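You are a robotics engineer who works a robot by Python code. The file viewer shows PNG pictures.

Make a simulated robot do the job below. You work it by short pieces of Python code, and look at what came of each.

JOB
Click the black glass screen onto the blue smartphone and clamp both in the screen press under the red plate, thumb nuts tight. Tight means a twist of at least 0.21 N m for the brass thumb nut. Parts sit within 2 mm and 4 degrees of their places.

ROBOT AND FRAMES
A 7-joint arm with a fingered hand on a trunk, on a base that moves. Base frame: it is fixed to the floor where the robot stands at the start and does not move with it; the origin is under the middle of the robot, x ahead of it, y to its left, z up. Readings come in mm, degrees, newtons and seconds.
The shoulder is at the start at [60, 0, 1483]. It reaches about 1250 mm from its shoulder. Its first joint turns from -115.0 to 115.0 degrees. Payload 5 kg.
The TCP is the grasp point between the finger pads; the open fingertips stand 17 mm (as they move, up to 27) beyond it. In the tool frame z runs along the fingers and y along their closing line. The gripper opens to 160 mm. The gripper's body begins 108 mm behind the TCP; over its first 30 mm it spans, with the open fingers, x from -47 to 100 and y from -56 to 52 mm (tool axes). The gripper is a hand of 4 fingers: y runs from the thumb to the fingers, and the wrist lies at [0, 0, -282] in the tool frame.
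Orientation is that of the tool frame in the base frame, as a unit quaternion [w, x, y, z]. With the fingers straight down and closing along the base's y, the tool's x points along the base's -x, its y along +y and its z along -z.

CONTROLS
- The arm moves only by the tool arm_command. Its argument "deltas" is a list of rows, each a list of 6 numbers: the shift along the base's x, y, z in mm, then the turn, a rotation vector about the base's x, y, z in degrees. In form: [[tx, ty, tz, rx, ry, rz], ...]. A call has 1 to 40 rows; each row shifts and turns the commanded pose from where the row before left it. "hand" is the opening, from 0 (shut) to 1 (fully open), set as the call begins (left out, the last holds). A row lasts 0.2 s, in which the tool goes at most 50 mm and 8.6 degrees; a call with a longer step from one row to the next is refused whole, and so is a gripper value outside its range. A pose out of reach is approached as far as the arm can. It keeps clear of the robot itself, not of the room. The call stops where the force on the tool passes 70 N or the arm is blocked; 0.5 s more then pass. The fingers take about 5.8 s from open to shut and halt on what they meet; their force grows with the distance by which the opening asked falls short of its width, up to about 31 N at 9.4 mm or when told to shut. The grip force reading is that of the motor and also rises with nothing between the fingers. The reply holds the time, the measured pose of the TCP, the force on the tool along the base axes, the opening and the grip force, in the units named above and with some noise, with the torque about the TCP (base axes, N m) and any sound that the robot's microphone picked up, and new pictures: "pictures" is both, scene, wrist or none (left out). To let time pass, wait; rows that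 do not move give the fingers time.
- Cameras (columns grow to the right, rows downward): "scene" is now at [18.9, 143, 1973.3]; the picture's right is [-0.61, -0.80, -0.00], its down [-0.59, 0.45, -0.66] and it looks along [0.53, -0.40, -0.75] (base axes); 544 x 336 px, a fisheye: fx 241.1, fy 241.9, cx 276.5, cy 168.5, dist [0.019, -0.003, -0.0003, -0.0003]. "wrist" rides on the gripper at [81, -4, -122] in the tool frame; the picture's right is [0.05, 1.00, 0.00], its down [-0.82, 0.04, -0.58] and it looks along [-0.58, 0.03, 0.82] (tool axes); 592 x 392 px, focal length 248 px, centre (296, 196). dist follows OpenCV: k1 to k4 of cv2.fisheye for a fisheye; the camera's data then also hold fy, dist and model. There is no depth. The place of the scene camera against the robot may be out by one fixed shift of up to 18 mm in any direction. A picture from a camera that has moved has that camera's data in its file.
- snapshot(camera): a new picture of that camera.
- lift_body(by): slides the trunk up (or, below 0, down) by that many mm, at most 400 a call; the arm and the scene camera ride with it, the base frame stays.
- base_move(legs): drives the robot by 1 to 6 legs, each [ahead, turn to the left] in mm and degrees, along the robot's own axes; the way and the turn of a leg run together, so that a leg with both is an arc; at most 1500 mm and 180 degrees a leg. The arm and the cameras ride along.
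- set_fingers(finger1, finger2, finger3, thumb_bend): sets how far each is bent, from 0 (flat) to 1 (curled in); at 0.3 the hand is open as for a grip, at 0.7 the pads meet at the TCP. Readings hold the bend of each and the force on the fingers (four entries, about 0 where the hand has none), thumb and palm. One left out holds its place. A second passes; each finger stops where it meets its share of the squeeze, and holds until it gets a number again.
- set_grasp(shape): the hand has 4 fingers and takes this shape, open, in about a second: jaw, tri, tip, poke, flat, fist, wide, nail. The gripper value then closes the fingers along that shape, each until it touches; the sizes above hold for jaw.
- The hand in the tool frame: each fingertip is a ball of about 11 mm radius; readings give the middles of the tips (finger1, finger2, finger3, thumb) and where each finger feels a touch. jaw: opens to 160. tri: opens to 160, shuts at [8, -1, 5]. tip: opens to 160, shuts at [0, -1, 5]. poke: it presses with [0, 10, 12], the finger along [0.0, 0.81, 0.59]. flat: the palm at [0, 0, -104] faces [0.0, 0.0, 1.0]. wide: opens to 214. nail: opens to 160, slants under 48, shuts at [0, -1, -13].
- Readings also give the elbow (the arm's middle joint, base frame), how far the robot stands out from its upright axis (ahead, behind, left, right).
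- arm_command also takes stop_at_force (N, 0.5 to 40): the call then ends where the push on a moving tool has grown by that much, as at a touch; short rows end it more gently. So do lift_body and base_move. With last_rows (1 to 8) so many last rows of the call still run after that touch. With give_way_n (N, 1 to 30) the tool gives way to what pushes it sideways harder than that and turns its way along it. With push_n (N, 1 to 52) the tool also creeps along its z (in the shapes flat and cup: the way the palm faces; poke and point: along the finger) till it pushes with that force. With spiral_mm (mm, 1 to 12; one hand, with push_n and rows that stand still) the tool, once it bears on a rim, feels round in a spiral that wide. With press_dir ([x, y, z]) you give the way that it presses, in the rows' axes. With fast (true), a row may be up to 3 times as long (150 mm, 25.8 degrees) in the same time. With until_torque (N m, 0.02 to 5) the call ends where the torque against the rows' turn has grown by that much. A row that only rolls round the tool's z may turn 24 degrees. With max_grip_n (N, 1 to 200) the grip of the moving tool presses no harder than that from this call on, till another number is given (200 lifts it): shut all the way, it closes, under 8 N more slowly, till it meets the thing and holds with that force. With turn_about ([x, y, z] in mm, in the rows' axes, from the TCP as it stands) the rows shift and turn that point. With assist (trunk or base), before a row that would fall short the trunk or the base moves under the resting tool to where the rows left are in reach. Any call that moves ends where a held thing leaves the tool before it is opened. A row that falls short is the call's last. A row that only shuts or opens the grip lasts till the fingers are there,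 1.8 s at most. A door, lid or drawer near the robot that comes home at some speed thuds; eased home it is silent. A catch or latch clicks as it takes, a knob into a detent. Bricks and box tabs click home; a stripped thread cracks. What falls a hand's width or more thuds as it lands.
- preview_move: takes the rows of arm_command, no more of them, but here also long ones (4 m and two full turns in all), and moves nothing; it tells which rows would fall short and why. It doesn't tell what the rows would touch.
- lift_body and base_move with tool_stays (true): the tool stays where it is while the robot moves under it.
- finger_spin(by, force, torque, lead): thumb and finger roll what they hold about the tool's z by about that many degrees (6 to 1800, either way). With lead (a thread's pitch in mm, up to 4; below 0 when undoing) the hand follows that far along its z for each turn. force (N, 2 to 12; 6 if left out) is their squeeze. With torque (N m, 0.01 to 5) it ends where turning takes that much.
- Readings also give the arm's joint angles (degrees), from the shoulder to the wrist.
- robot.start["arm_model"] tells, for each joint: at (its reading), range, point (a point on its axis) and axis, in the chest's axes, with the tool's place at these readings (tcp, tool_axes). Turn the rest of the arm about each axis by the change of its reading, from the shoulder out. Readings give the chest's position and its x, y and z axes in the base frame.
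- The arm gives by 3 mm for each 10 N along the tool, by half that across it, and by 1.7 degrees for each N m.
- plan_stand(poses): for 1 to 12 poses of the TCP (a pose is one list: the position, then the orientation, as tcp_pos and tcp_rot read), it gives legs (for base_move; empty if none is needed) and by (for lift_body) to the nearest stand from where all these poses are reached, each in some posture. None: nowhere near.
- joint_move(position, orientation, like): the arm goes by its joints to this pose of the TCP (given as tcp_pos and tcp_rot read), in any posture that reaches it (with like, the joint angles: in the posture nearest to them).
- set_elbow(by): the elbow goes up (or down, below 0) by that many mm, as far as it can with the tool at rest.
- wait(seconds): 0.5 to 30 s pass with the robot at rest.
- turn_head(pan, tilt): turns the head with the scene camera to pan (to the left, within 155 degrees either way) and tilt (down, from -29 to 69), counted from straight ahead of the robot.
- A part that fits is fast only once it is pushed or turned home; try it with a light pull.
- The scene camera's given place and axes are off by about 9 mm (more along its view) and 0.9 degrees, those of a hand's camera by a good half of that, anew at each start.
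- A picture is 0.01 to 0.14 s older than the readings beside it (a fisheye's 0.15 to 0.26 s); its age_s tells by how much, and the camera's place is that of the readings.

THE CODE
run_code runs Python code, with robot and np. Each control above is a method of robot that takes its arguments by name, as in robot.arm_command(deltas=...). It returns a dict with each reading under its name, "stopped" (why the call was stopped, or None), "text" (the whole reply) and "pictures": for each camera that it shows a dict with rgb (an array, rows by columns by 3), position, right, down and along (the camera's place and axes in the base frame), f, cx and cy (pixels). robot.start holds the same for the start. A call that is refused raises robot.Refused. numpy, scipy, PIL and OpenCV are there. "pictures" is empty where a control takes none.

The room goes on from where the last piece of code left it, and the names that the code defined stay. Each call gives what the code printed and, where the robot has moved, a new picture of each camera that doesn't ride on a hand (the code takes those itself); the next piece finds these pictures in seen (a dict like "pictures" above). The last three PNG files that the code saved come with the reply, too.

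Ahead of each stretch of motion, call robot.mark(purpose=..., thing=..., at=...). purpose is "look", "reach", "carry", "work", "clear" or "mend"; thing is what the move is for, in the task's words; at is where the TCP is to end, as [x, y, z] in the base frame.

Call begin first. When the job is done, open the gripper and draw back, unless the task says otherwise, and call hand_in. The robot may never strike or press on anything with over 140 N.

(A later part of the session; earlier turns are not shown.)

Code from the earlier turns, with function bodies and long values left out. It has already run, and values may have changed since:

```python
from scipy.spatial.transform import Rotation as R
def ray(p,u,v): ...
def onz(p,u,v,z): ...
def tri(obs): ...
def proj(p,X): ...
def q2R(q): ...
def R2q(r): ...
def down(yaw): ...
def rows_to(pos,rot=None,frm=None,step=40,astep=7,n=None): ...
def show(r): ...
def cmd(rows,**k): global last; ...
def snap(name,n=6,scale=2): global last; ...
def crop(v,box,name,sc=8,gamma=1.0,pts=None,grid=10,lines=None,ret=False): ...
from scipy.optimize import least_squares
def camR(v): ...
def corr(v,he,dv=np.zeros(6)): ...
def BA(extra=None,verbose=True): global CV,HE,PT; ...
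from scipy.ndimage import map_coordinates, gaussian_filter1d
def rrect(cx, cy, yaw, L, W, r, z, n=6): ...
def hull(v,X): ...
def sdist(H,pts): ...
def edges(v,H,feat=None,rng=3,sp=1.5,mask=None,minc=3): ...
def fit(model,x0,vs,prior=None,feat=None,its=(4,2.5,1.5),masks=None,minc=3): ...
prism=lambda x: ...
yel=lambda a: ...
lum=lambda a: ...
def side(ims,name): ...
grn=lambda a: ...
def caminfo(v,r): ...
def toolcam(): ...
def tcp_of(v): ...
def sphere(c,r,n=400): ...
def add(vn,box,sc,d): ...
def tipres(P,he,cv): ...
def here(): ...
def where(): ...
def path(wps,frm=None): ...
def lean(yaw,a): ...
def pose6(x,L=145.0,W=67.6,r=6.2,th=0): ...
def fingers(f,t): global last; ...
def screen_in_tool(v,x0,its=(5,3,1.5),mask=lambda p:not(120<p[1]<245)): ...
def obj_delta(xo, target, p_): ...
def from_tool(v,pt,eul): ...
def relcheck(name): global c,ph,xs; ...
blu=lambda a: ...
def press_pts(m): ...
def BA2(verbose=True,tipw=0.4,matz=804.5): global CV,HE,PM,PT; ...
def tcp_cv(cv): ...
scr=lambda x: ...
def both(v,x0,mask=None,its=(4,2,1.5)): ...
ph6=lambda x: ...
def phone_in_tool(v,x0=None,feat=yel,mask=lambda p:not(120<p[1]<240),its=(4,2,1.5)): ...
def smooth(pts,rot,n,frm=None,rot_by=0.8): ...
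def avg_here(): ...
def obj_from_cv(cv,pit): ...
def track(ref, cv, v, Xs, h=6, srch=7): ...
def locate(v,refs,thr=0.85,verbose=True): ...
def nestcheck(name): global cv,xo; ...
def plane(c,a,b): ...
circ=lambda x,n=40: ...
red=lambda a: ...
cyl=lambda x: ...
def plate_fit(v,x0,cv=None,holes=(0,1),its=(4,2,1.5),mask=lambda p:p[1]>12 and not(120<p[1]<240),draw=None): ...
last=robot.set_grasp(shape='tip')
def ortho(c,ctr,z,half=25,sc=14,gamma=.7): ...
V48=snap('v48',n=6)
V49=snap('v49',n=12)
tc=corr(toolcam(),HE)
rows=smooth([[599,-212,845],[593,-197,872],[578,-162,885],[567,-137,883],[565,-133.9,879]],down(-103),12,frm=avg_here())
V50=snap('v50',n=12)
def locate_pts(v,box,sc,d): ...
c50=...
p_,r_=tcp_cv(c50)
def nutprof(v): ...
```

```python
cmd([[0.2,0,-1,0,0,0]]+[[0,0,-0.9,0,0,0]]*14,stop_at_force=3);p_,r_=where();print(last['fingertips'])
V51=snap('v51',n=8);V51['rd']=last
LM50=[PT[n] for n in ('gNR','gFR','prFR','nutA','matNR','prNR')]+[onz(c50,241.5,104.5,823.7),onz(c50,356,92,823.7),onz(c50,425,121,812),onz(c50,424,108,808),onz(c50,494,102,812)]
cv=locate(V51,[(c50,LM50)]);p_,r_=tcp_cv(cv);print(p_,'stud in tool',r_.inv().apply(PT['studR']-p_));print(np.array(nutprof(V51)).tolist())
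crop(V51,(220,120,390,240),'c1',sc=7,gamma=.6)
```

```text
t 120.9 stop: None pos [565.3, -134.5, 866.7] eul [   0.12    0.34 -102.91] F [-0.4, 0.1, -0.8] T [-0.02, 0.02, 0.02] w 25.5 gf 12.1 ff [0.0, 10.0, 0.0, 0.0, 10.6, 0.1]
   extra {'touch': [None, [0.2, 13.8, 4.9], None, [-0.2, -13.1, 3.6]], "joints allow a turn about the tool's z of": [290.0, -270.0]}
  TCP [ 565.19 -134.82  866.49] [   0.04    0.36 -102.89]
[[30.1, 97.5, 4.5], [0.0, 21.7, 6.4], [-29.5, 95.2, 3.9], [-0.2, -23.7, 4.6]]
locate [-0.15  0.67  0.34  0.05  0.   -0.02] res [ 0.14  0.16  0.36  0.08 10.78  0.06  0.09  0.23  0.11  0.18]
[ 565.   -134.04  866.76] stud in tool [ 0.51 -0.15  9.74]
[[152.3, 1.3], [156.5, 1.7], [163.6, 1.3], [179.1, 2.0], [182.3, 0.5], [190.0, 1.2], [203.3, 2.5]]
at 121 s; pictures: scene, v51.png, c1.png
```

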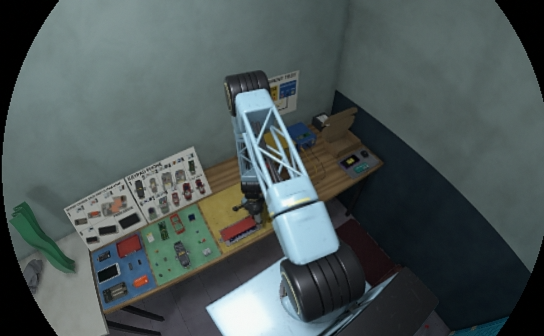

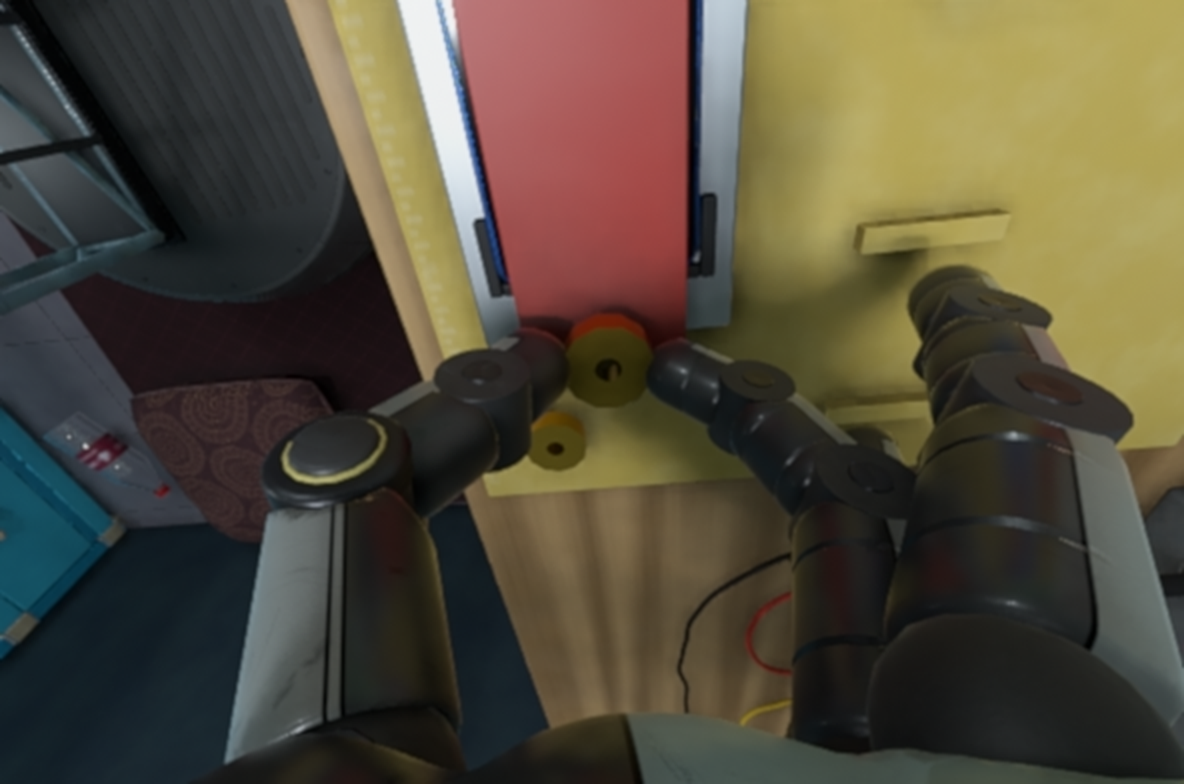

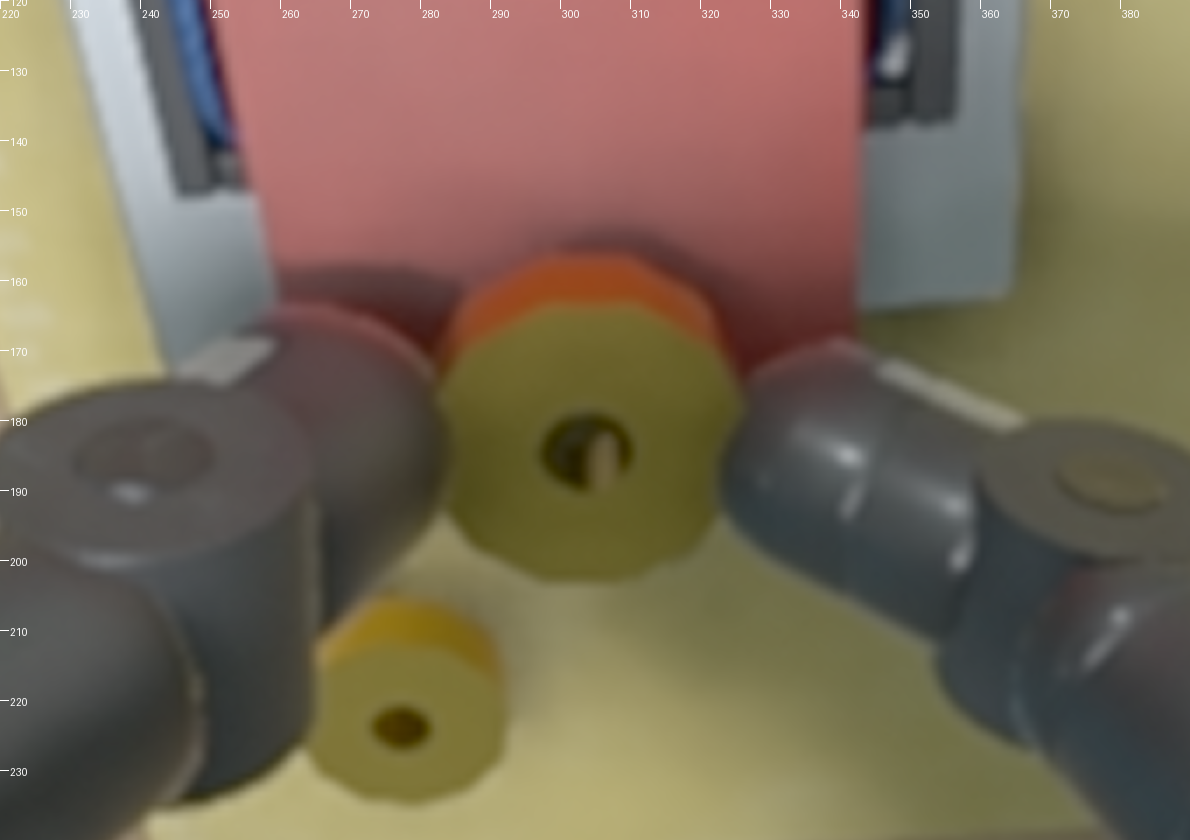

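```python
cmd([[0,0,-0.7,0,0,0]]*12,stop_at_force=3);p_,r_=where();print(last['fingertips'])
def nutcheck(name,stud='studR',refs=None):
    global cv,p_,r_
    v=snap(name,n=8);v['rd']=last
    cv=locate(v,refs or [(c50,LM50)]);p_,r_=tcp_cv(cv);print(p_,'stud in tool',r_.inv().apply(PT[stud]-p_));print(np.array(nutprof(v)).tolist())
    crop(v,(220,120,390,240),'c1',sc=7,gamma=.6);return v
V52=nutcheck('v52')
```

```text
t 122.4 stop: stopped in row 5: the force on the tool changed by as much as was asked; the commanded pose now lies on the row's line, as far along as the tool got pos [565.4, -134.5, 863.9] eul [   0.12    0.34 -102.82] F [0.5, -1.5, -2.1] T [-0.05, -0.06, -0.02] w 25.5 gf 11.8 ff [0.1, 10.0, 0.0, 0.0, 10.4, 0.0]
   extra {'touch': [None, [-0.3, 13.9, 6.3], None, [-0.1, -13.6, 4.4]], "joints allow a turn about the tool's z of": [290.0, -270.0], 'stopped in row 5': "the force on the tool changed by as much as was asked; the commanded pose now lies on the row's line, as far along as the tool got"}
  TCP [ 565.03 -133.76  865.01] [   0.14    0.35 -103.01]
[[30.1, 97.5, 4.5], [0.0, 21.7, 6.4], [-29.5, 95.2, 3.9], [-0.2, -23.7, 4.6]]
locate [-0.52 -0.55 -0.17  0.03  0.07  0.05] res [0.13 0.1  0.24 0.09 0.13 0.24 0.06 0.06 0.02]
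[ 564.42 -134.26  864.82] stud in tool [0.87 0.36 7.79]
[[152.8, 1.2], [156.6, 1.7], [164.3, 1.4], [179.2, 1.8], [184.8, 0.7], [189.8, 2.2], [202.6, 1.7]]
at 122 s; pictures: scene, v52.png, c1.png
```

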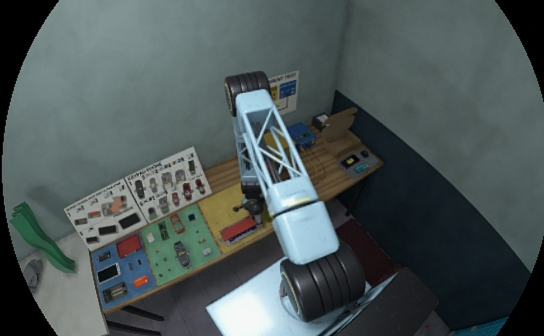

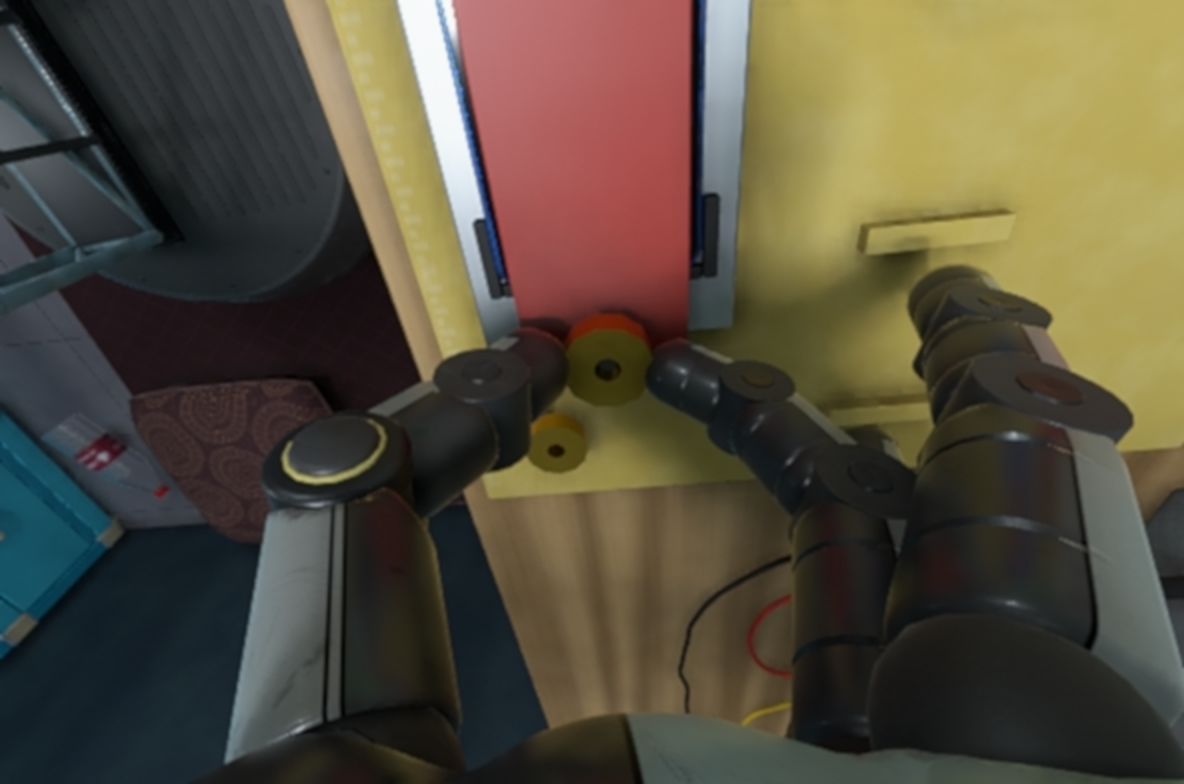

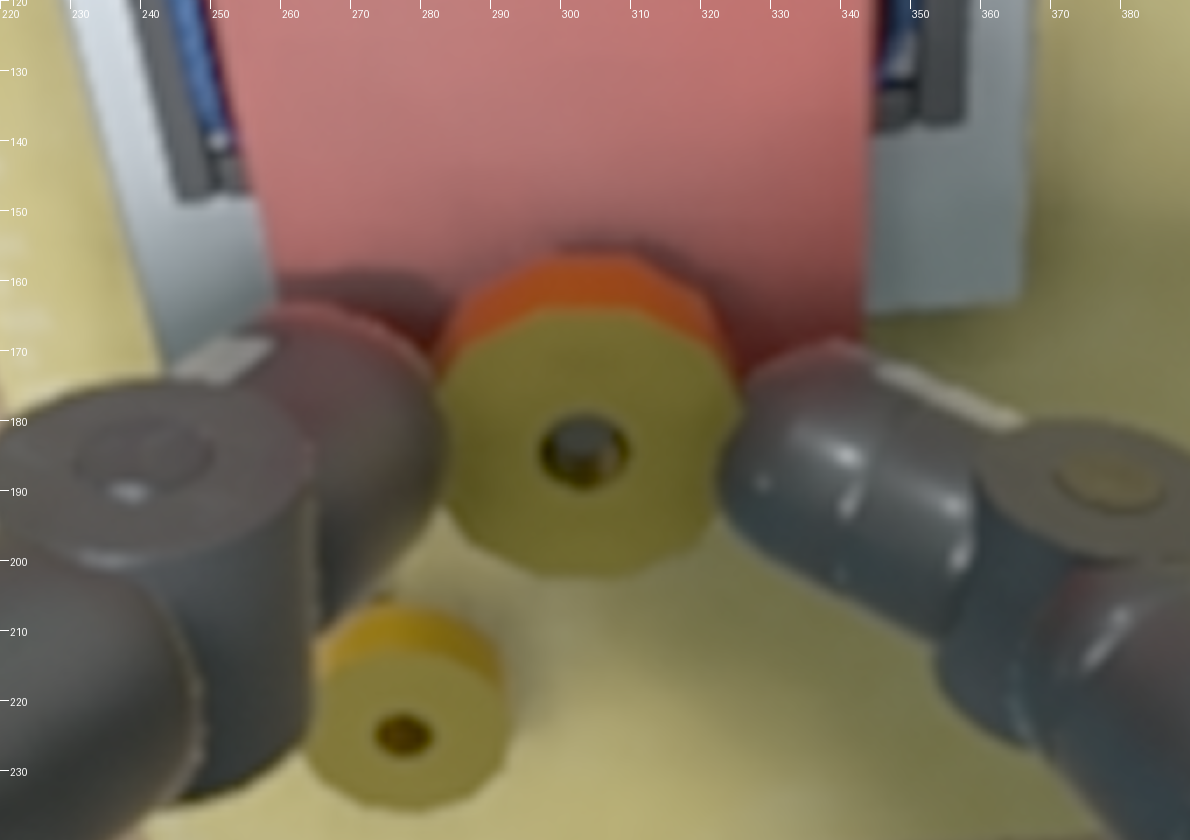

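```python
robot.mark(purpose='work',thing='brass thumb nut',at=[564.8,-134.2,860.5])
def spin(**k):
    global last
    last=robot.finger_spin(**k);show(last);print(last['fingertips'],last['joint angles'])
spin(by=360,force=6,lead=1.25,torque=0.1);print(last['text'])
V53=nutcheck('v53')
```

```text
t 139.9 stop: None pos [566.2, -134.4, 863.6] eul [ 0.    0.   76.51] F [-0.2, -0.3, -0.9] T [-0.02, 0.05, -0.01] w 35.8 gf 0.1 ff [0.0, 0.0, 0.0, 0.0, 0.0, 0.0]
   extra {'mean force': [-0.46, 0.21, 0.26], 'fingers rolled': 360.0, 'strokes': 3}
[[30.3, 123.5, -12.9], [0.1, 29.4, 5.9], [-30.3, 120.5, -10.7], [0.5, -31.2, 4.5]] [28.2, 72.8, 14.3, 109.6, 82.3, -13.8, 87.6]
time: 139.9
tcp_pos: [566.2, -134.4, 863.6]
tcp_rot: [0.0, -0.619, 0.785, 0.0]
ft_force: [-0.2, -0.3, -0.9]
mean force: [-0.46, 0.21, 0.26]
ft_torque: [-0.02, 0.05, -0.01]
gripper_width: 35.8
grip_force: 0.1
shape: tip
bend: [0.02, 0.61, 0.04, 0.61]
finger forces: [0.0, 0.0, 0.0, 0.0, 0.0, 0.0]
fingertips: [[30.3, 123.5, -12.9], [0.1, 29.4, 5.9], [-30.3, 120.5, -10.7], [0.5, -31.2, 4.5]]
joint angles: [28.2, 72.8, 14.3, 109.6, 82.3, -13.8, 87.6]
elbow: [495.7, -219.6, 1594.0]
trunk travel left (down, up): [-838.0, 152.0]
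robot x, y, heading: [0.5, 0.3, -0.1]
stands out: [650.0, 310.0, 350.0, 350.0]
chest position: [-0.8, 0.0, 1487.3]
chest axes: [[1.0, 0.0, -0.0001], [0.0, 1.0, 0.0001], [0.0001, -0.0001, 1.0]]
head pan, tilt: [-37.2, 48.4]
fingers rolled: 360.0
strokes: 3
locate [ 0.35 -0.98 -0.43 -0.05 -0.    0.04] res [4.3  0.21 0.22 5.65]
[ 565.38 -134.2   864.01] stud in tool [-0.65  0.56  6.98]
[[150.9, 0.4], [156.4, 1.6], [158.8, 1.9], [166.6, 1.4], [181.5, 1.4], [188.0, 2.3], [191.5, 3.1], [204.3, 2.5]]
at 140 s; pictures: scene, v53.png, c1.png
```

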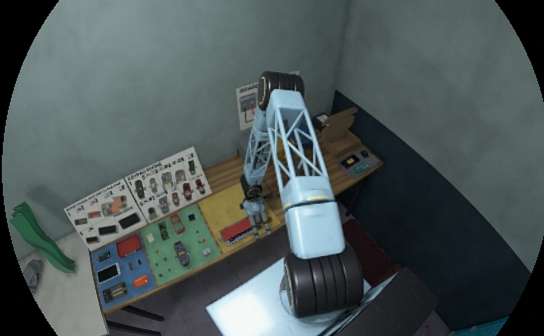

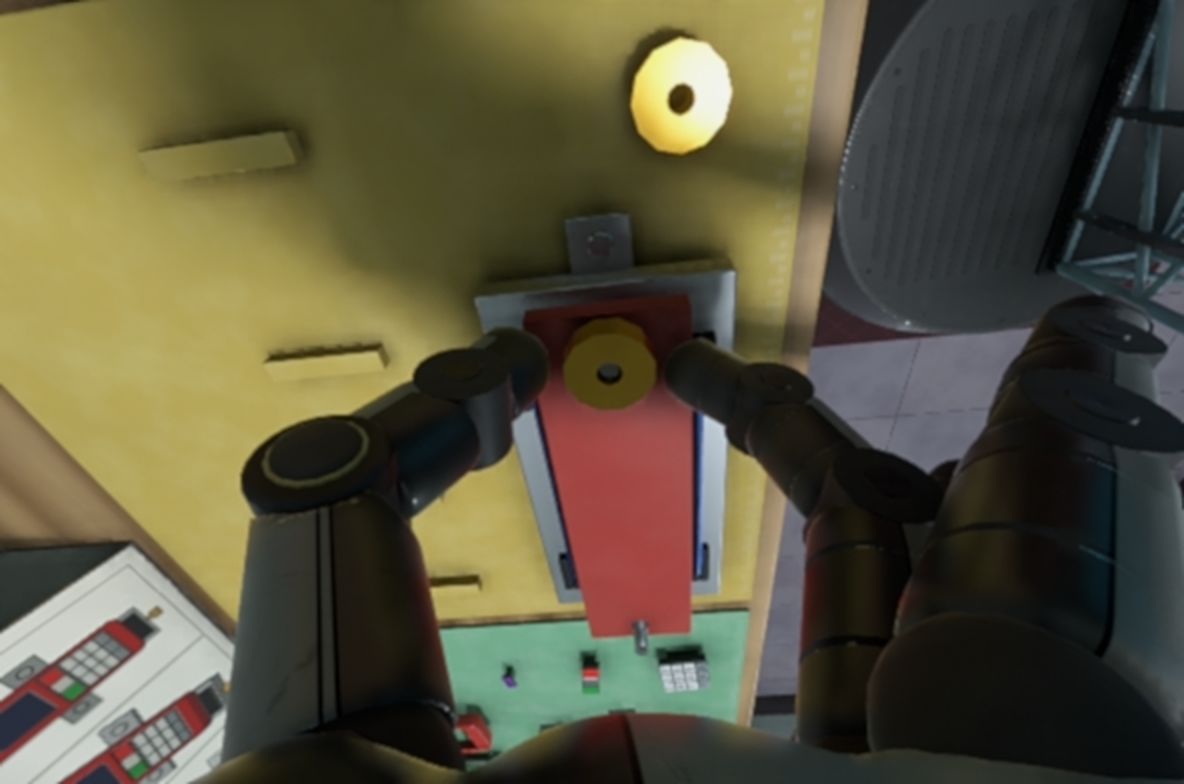

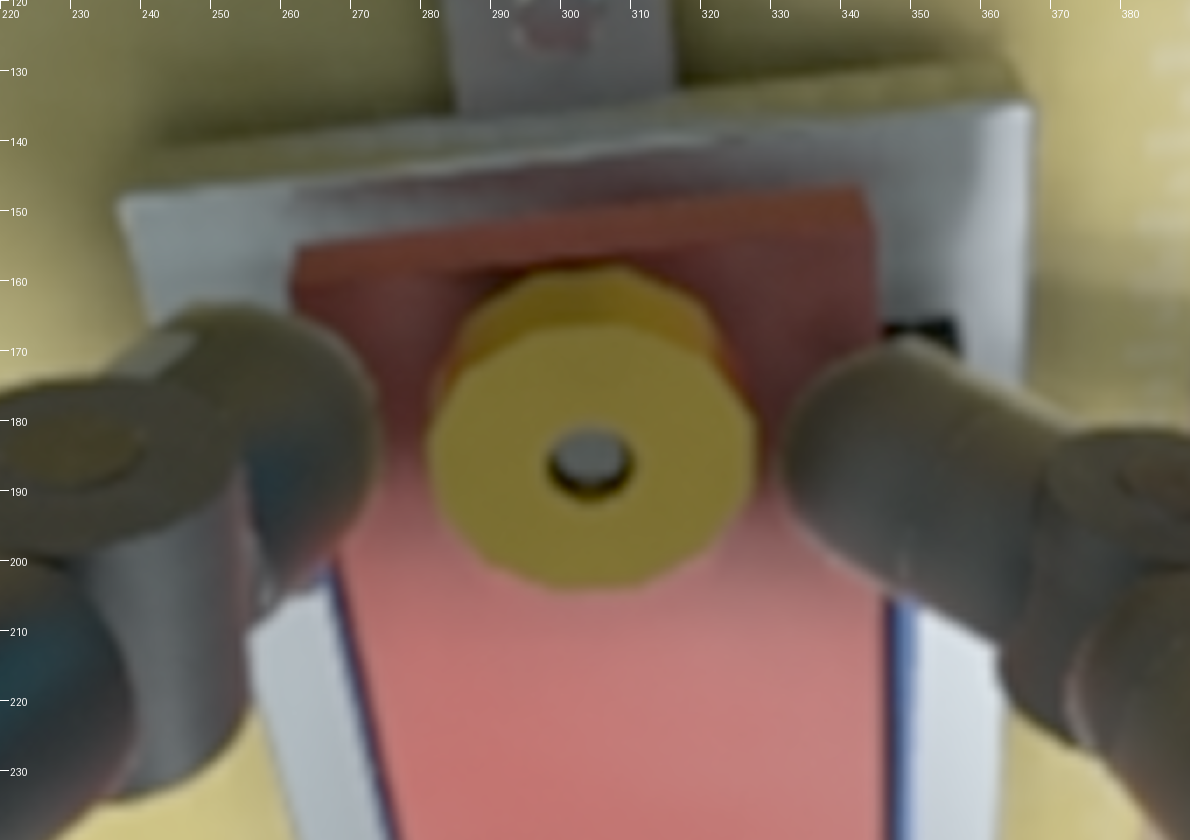

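```python
spin(by=1200,force=8,lead=1.25,torque=0.1);print(last['text'])
V54=snap('v54',n=8);V54['rd']=last;where();print(np.array(nutprof(V54)).tolist())
crop(V54,(220,120,390,240),'c1',sc=7,gamma=.6)
```

```text
t 210.8 stop: it has come off its thread and is still held pos [564.2, -134.4, 860.0] eul [  -0.67    1.66 -170.95] F [1.2, -0.8, 0.0] T [0.01, 0.0, -0.05] w 23.0 gf 8.1 ff [0.0, 7.6, 0.0, 0.0, 8.1, 0.1]
   extra {'touch': [None, [0.4, 14.0, 7.6], None, [-1.0, -17.6, 6.1]], 'fingers rolled': 1026.0, 'strokes': 8}
[[30.2, 95.9, 3.8], [0.5, 22.4, 6.9], [-30.7, 94.3, 4.0], [0.0, -25.2, 4.2]] [19.4, 71.7, 4.0, 110.3, 36.4, -4.0, 26.3]
time: 210.8
tcp_pos: [564.2, -134.4, 860.0]
tcp_rot: [-0.007, 0.997, 0.079, 0.014]
ft_force: [1.2, -0.8, 0.0]
ft_torque: [0.01, 0.0, -0.05]
gripper_width: 23.0
grip_force: 8.1
shape: tip
bend: [0.26, 0.64, 0.27, 0.64]
finger forces: [0.0, 7.6, 0.0, 0.0, 8.1, 0.1]
fingertips: [[30.2, 95.9, 3.8], [0.5, 22.4, 6.9], [-30.7, 94.3, 4.0], [0.0, -25.2, 4.2]]
touch: [-, [0.4, 14.0, 7.6], -, [-1.0, -17.6, 6.1]]
joint angles: [19.4, 71.7, 4.0, 110.3, 36.4, -4.0, 26.3]
elbow: [523.8, -159.0, 1599.2]
trunk travel left (down, up): [-838.0, 152.0]
robot x, y, heading: [0.5, 0.3, -0.1]
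stands out: [666.0, 310.0, 350.0, 350.0]
chest position: [-0.8, 0.1, 1487.3]
chest axes: [[1.0, 0.0, -0.0001], [0.0, 1.0, 0.0], [0.0001, 0.0, 1.0]]
head pan, tilt: [-37.2, 48.4]
fingers rolled: 1026.0
strokes: 8
stopped: it has come off its thread and is still held
  TCP [ 563.6  -135.2   861.38] [  -0.65    1.72 -170.89]
[[152.0, 0.4], [156.4, 0.6], [163.1, 0.8], [178.2, 1.2], [181.8, 0.5], [188.5, 1.8], [202.8, 3.0], [208.5, 3.0]]
at 211 s; pictures: scene, v54.png, c1.png
```

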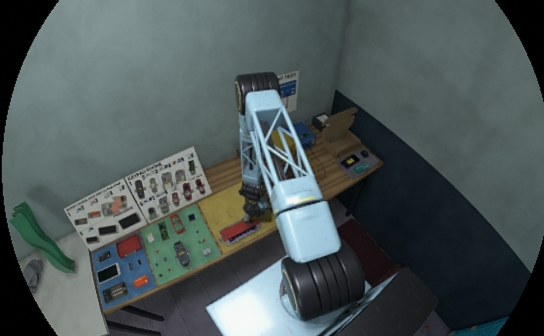

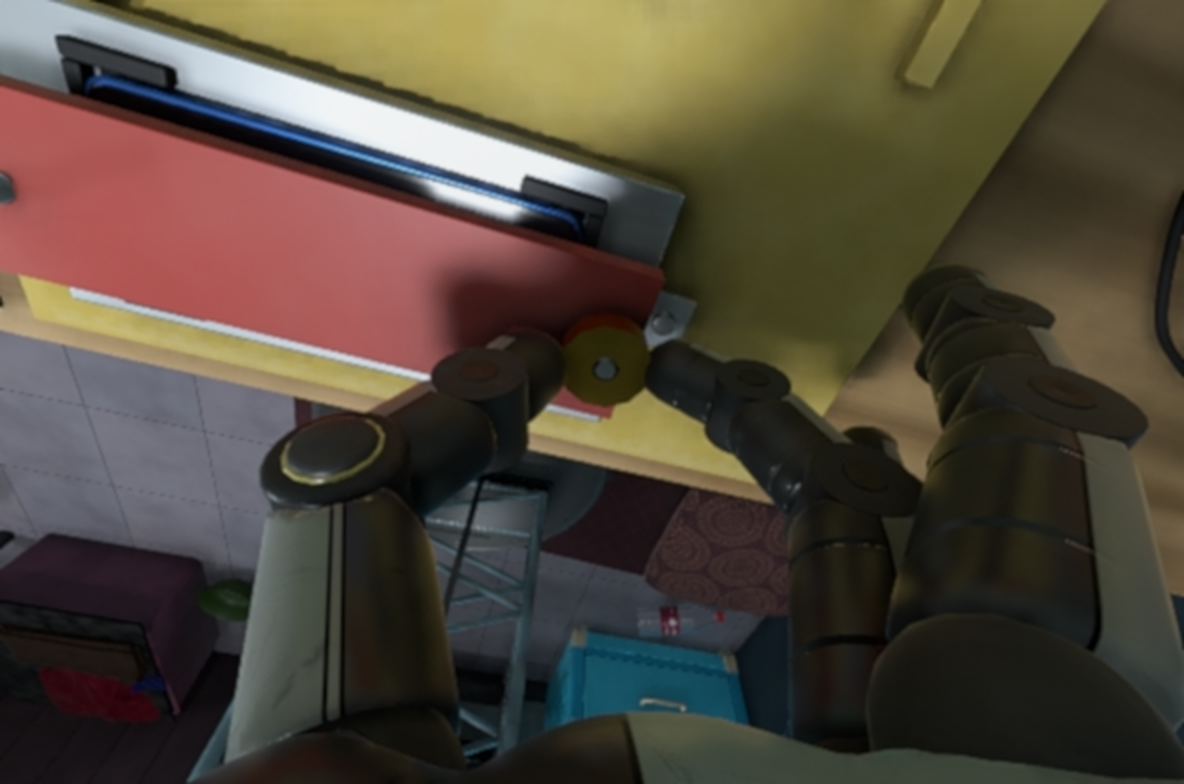

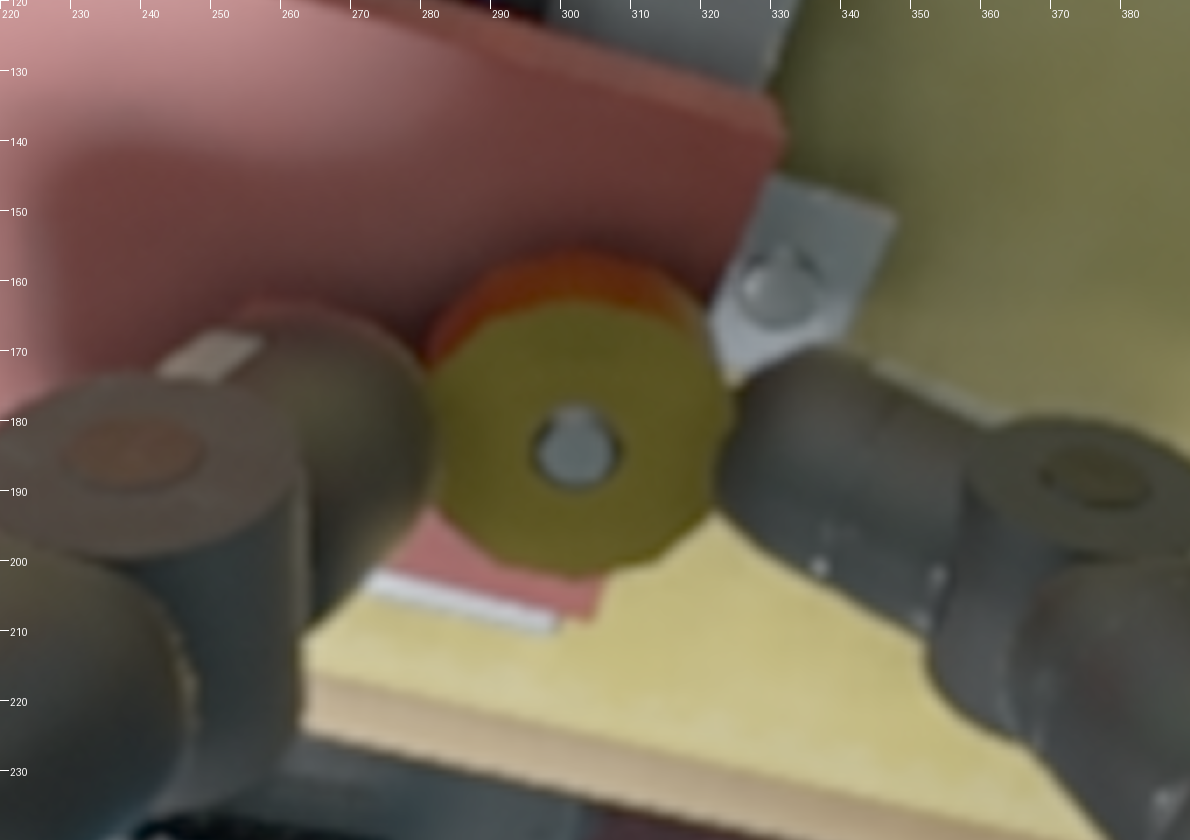

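```python
c=corr(V54,HE)
names=['prFR','gFR','gFL','tabFR','prNR','prNL','studR','studL','matNL']
plm=lambda x:pose6(x,206.6,57.2,0.2,0)
crop(V54,(0,0,360,220),'c1',sc=4.4,gamma=.6,pts=[proj(c,PT[n])[0] for n in names],lines=[hull(c,plm([571.3,-41.9,841.4,0,0,-4])),hull(c,circ([565,-133.45,856.1,14.5]))],grid=20)
crop(V54,(250,80,360,220),'c2',sc=8,gamma=.55)
crop(V54,(0,5,110,165),'c3',sc=7,gamma=.55)
```

```text
Traceback (most recent call last):
  File "code80", line 5, in <module>
    crop(V54,(0,0,360,220),'c1',sc=4.4,gamma=.6,pts=[proj(c,PT[n])[0] for n in names],lines=[hull(c,plm([571.3,-41.9,841.4,0,0,-4])),hull(c,circ([565,-133.45,856.1,14.5]))],grid=20)
                                                            ~~^^^
KeyError: 'matNL'
at 211 s; pictures: none, as the robot has not moved
```

```python
names.remove('matNL')
crop(V54,(0,0,360,220),'c1',sc=4.4,gamma=.6,pts=[proj(c,PT[n])[0] for n in names],lines=[hull(c,plm([571.3,-41.9,841.4,0,0,-4])),hull(c,circ([565,-133.45,856.1,14.5]))],grid=20)
crop(V54,(250,80,360,220),'c2',sc=8,gamma=.55)
crop(V54,(0,5,110,165),'c3',sc=7,gamma=.55)
```

```text
at 211 s; pictures: c1.png, c2.png, c3.png
```

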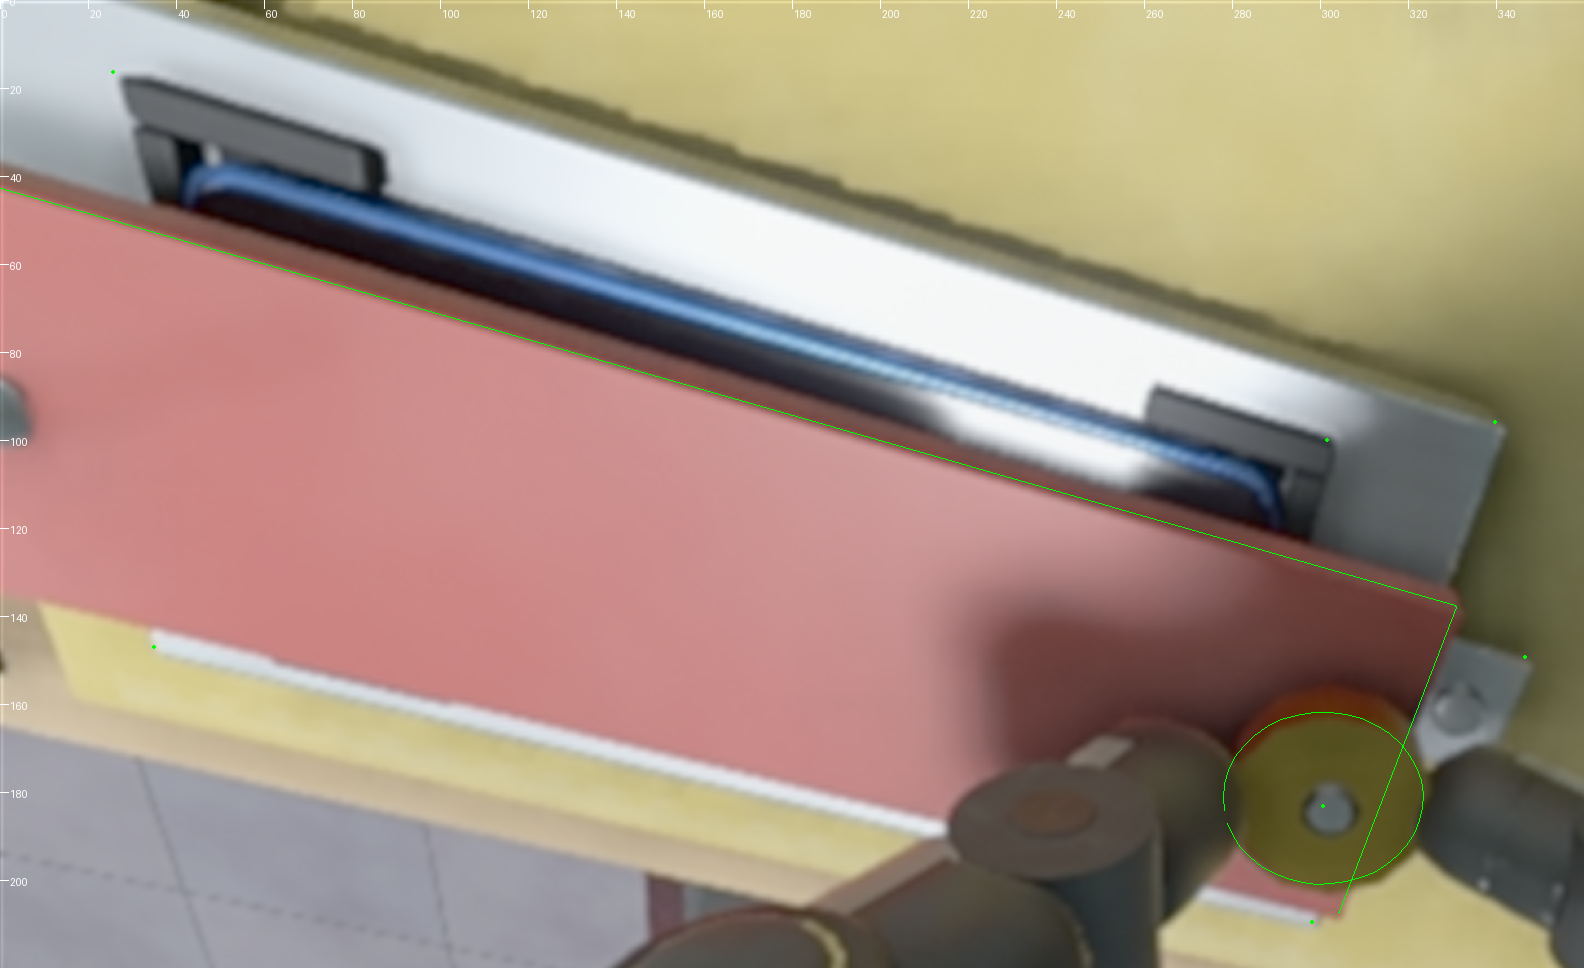

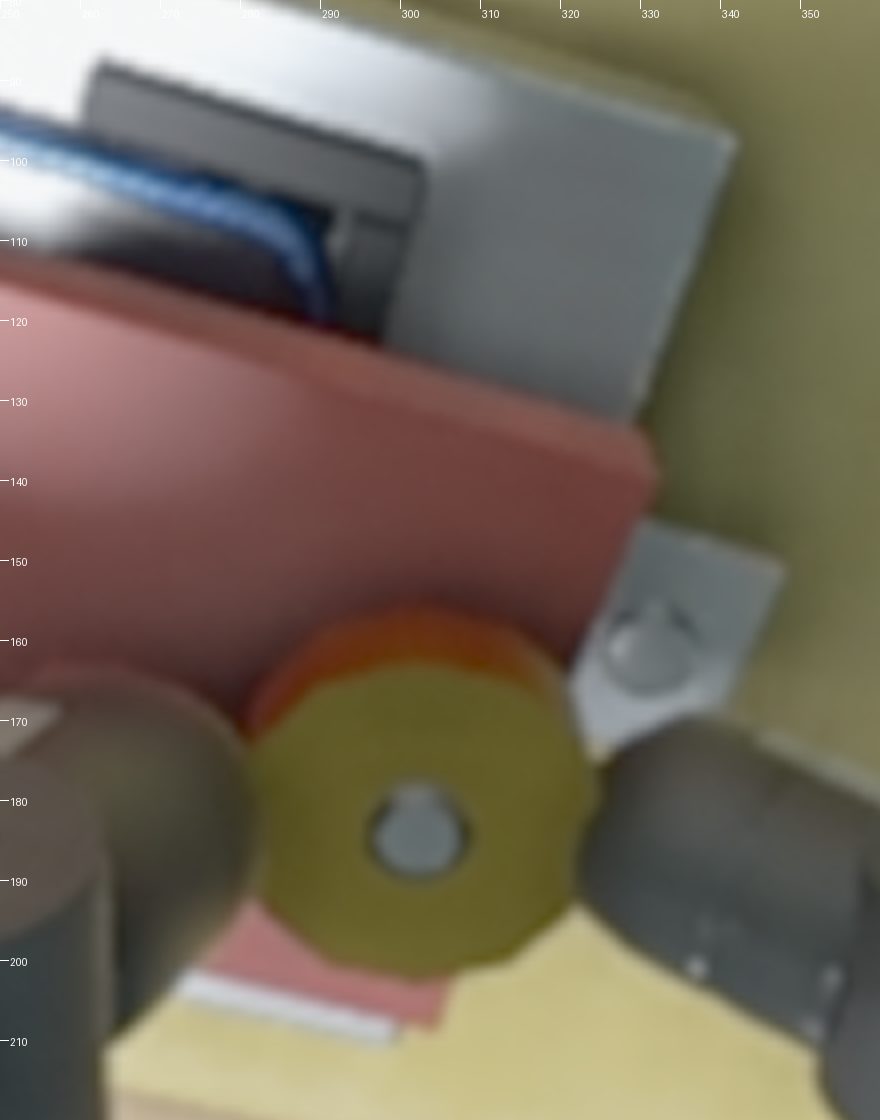

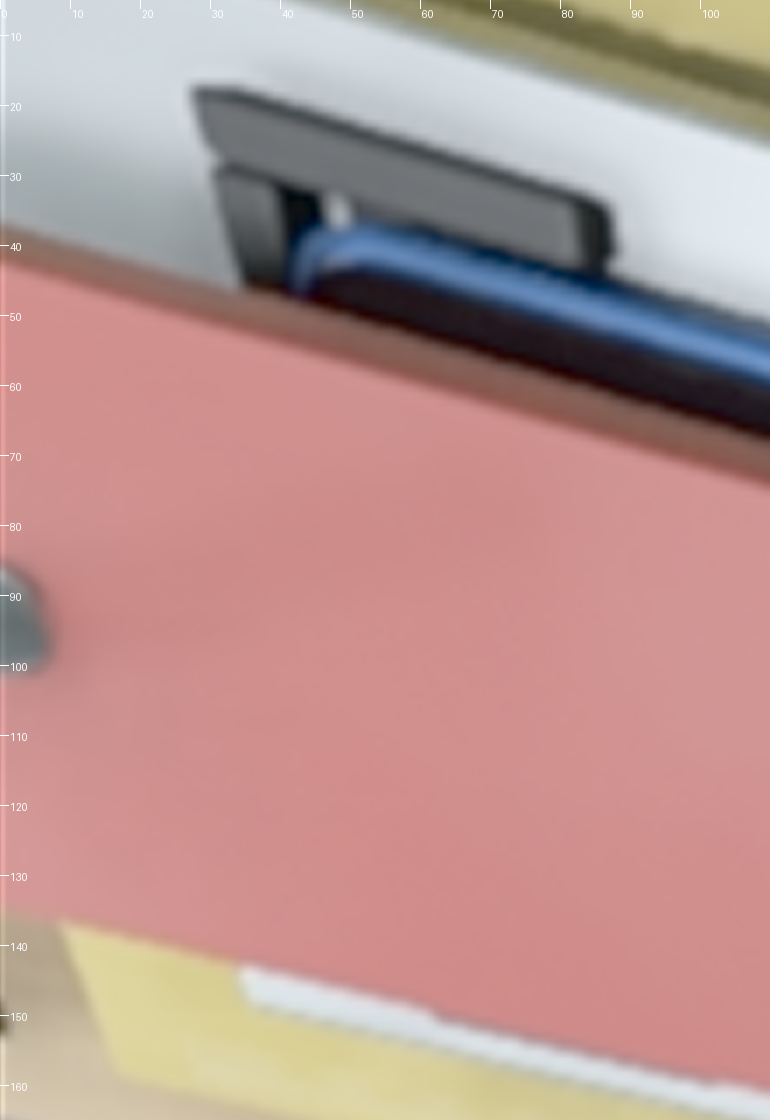

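```python
p_,r_=here()
rv=(down(-171)*r_.inv()).as_rotvec(degrees=True)
cmd([[0.15,0,0,*(rv/2)]]*2,hand=0,max_grip_n=22);where();print(last['fingertips'])
def turn(deg,step,tq,lead=1.25,**k):
    n=int(np.ceil(deg/step));s=deg/n
    cmd([[0,0,-lead*s/360,0,0,-s]]*n,until_torque=tq,**k);where();print('  ',last['fingertips'],last['joint angles'])
turn(90,4,0.13)
V55=snap('v55',n=8);V55['rd']=last
crop(V55,(220,120,390,240),'c1',sc=7,gamma=.6)
```

```text
t 211.6 stop: None pos [564.4, -134.2, 859.6] eul [   0.01    0.11 -171.05] F [-2.0, 1.2, 0.6] T [-0.03, -0.03, 0.01] w 23.6 gf 22.0 ff [0.0, 19.9, 0.1, 0.1, 21.6, 0.1]
   extra {'touch': [None, [-0.1, 14.3, 5.8], None, [-0.4, -14.8, 3.3]], "joints allow a turn about the tool's z of": [220.0, -350.0]}
  TCP [ 564.35 -134.3   860.35] [  -0.05    0.24 -170.93]
[[30.2, 95.9, 3.8], [-0.6, 21.0, 6.0], [-30.4, 96.4, 4.7], [-0.1, -24.8, 4.2]]
t 216.6 stop: None pos [564.7, -131.7, 859.8] eul [ 0.15 -0.17 99.24] F [1.4, 5.4, 0.6] T [0.03, 0.0, 0.11] w 23.6 gf 21.9 ff [0.0, 19.9, 0.0, 0.0, 22.4, 0.0]
   extra {'touch': [None, [-0.7, 12.3, 5.9], None, [0.4, -16.6, 4.1]], "joints allow a turn about the tool's z of": [130.0, -360.0]}
  TCP [ 565.03 -132.05  860.53] [ 0.18 -0.15 99.25]
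   [[29.8, 94.7, 3.4], [-0.6, 21.0, 6.0], [-30.0, 94.7, 4.3], [-0.6, -24.7, 4.1]] [21.6, 72.1, 7.3, 109.3, 80.4, -6.9, 71.1]
at 217 s; pictures: scene, v55.png, c1.png
```

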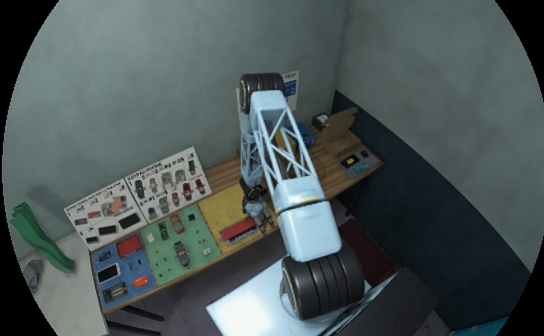

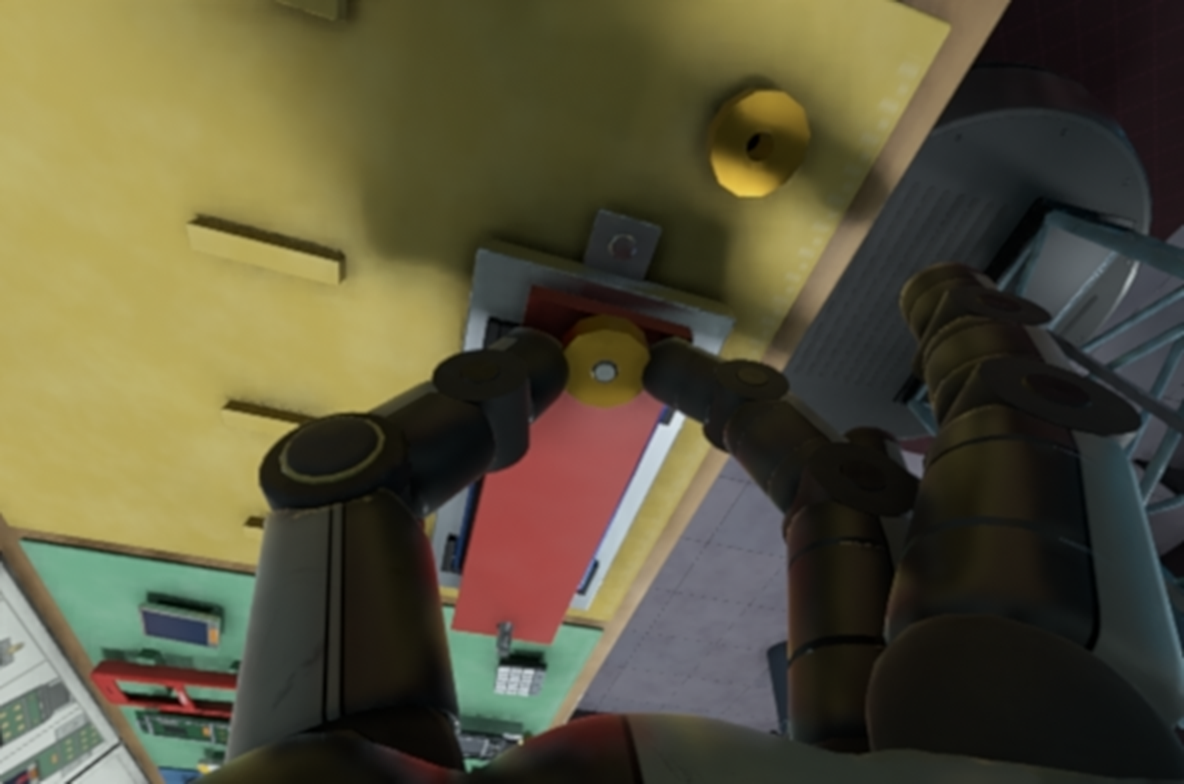

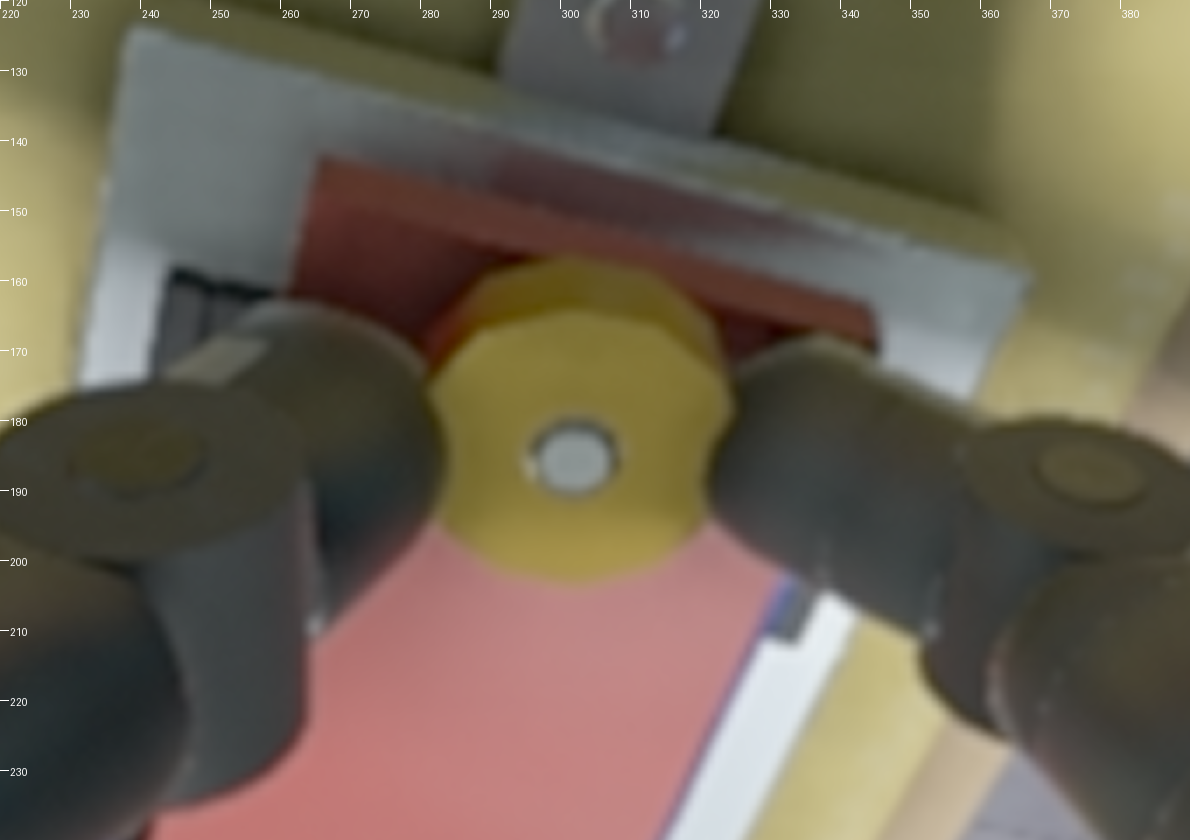

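```python
cmd([[0.15,0.5,0,0,0,-2]]*2+[[0,0,-0.007,0,0,-2]]*16,until_torque=0.14);where();print(last['fingertips'],last['joint angles'])
V56=snap('v56',n=8);V56['rd']=last
crop(V56,(220,120,390,240),'c1',sc=7,gamma=.6)
side([crop(v,(200,270,360,340),'',sc=5,gamma=.6,ret=True) for v in (V53,V56)],'c2')
```

```text
t 220.4 stop: None pos [565.2, -132.3, 859.5] eul [ 0.23 -0.28 63.44] F [2.4, 2.0, 0.0] T [0.03, 0.02, 0.07] w 23.6 gf 21.2 ff [0.0, 21.3, 0.0, 0.0, 21.1, 0.0]
   extra {'touch': [None, [0.2, 14.2, 7.4], None, [-0.3, -15.0, 4.1]], "joints allow a turn about the tool's z of": [80.0, -360.0]}
  TCP [ 565.23 -132.48  860.54] [ 0.16 -0.23 63.41]
[[29.8, 94.7, 3.4], [-0.6, 21.0, 6.0], [-30.0, 94.7, 4.3], [0.1, -25.2, 3.8]] [29.9, 73.8, 16.0, 109.3, 81.5, -15.3, 100.1]
at 220 s; pictures: scene, v56.png, c1.png, c2.png
```

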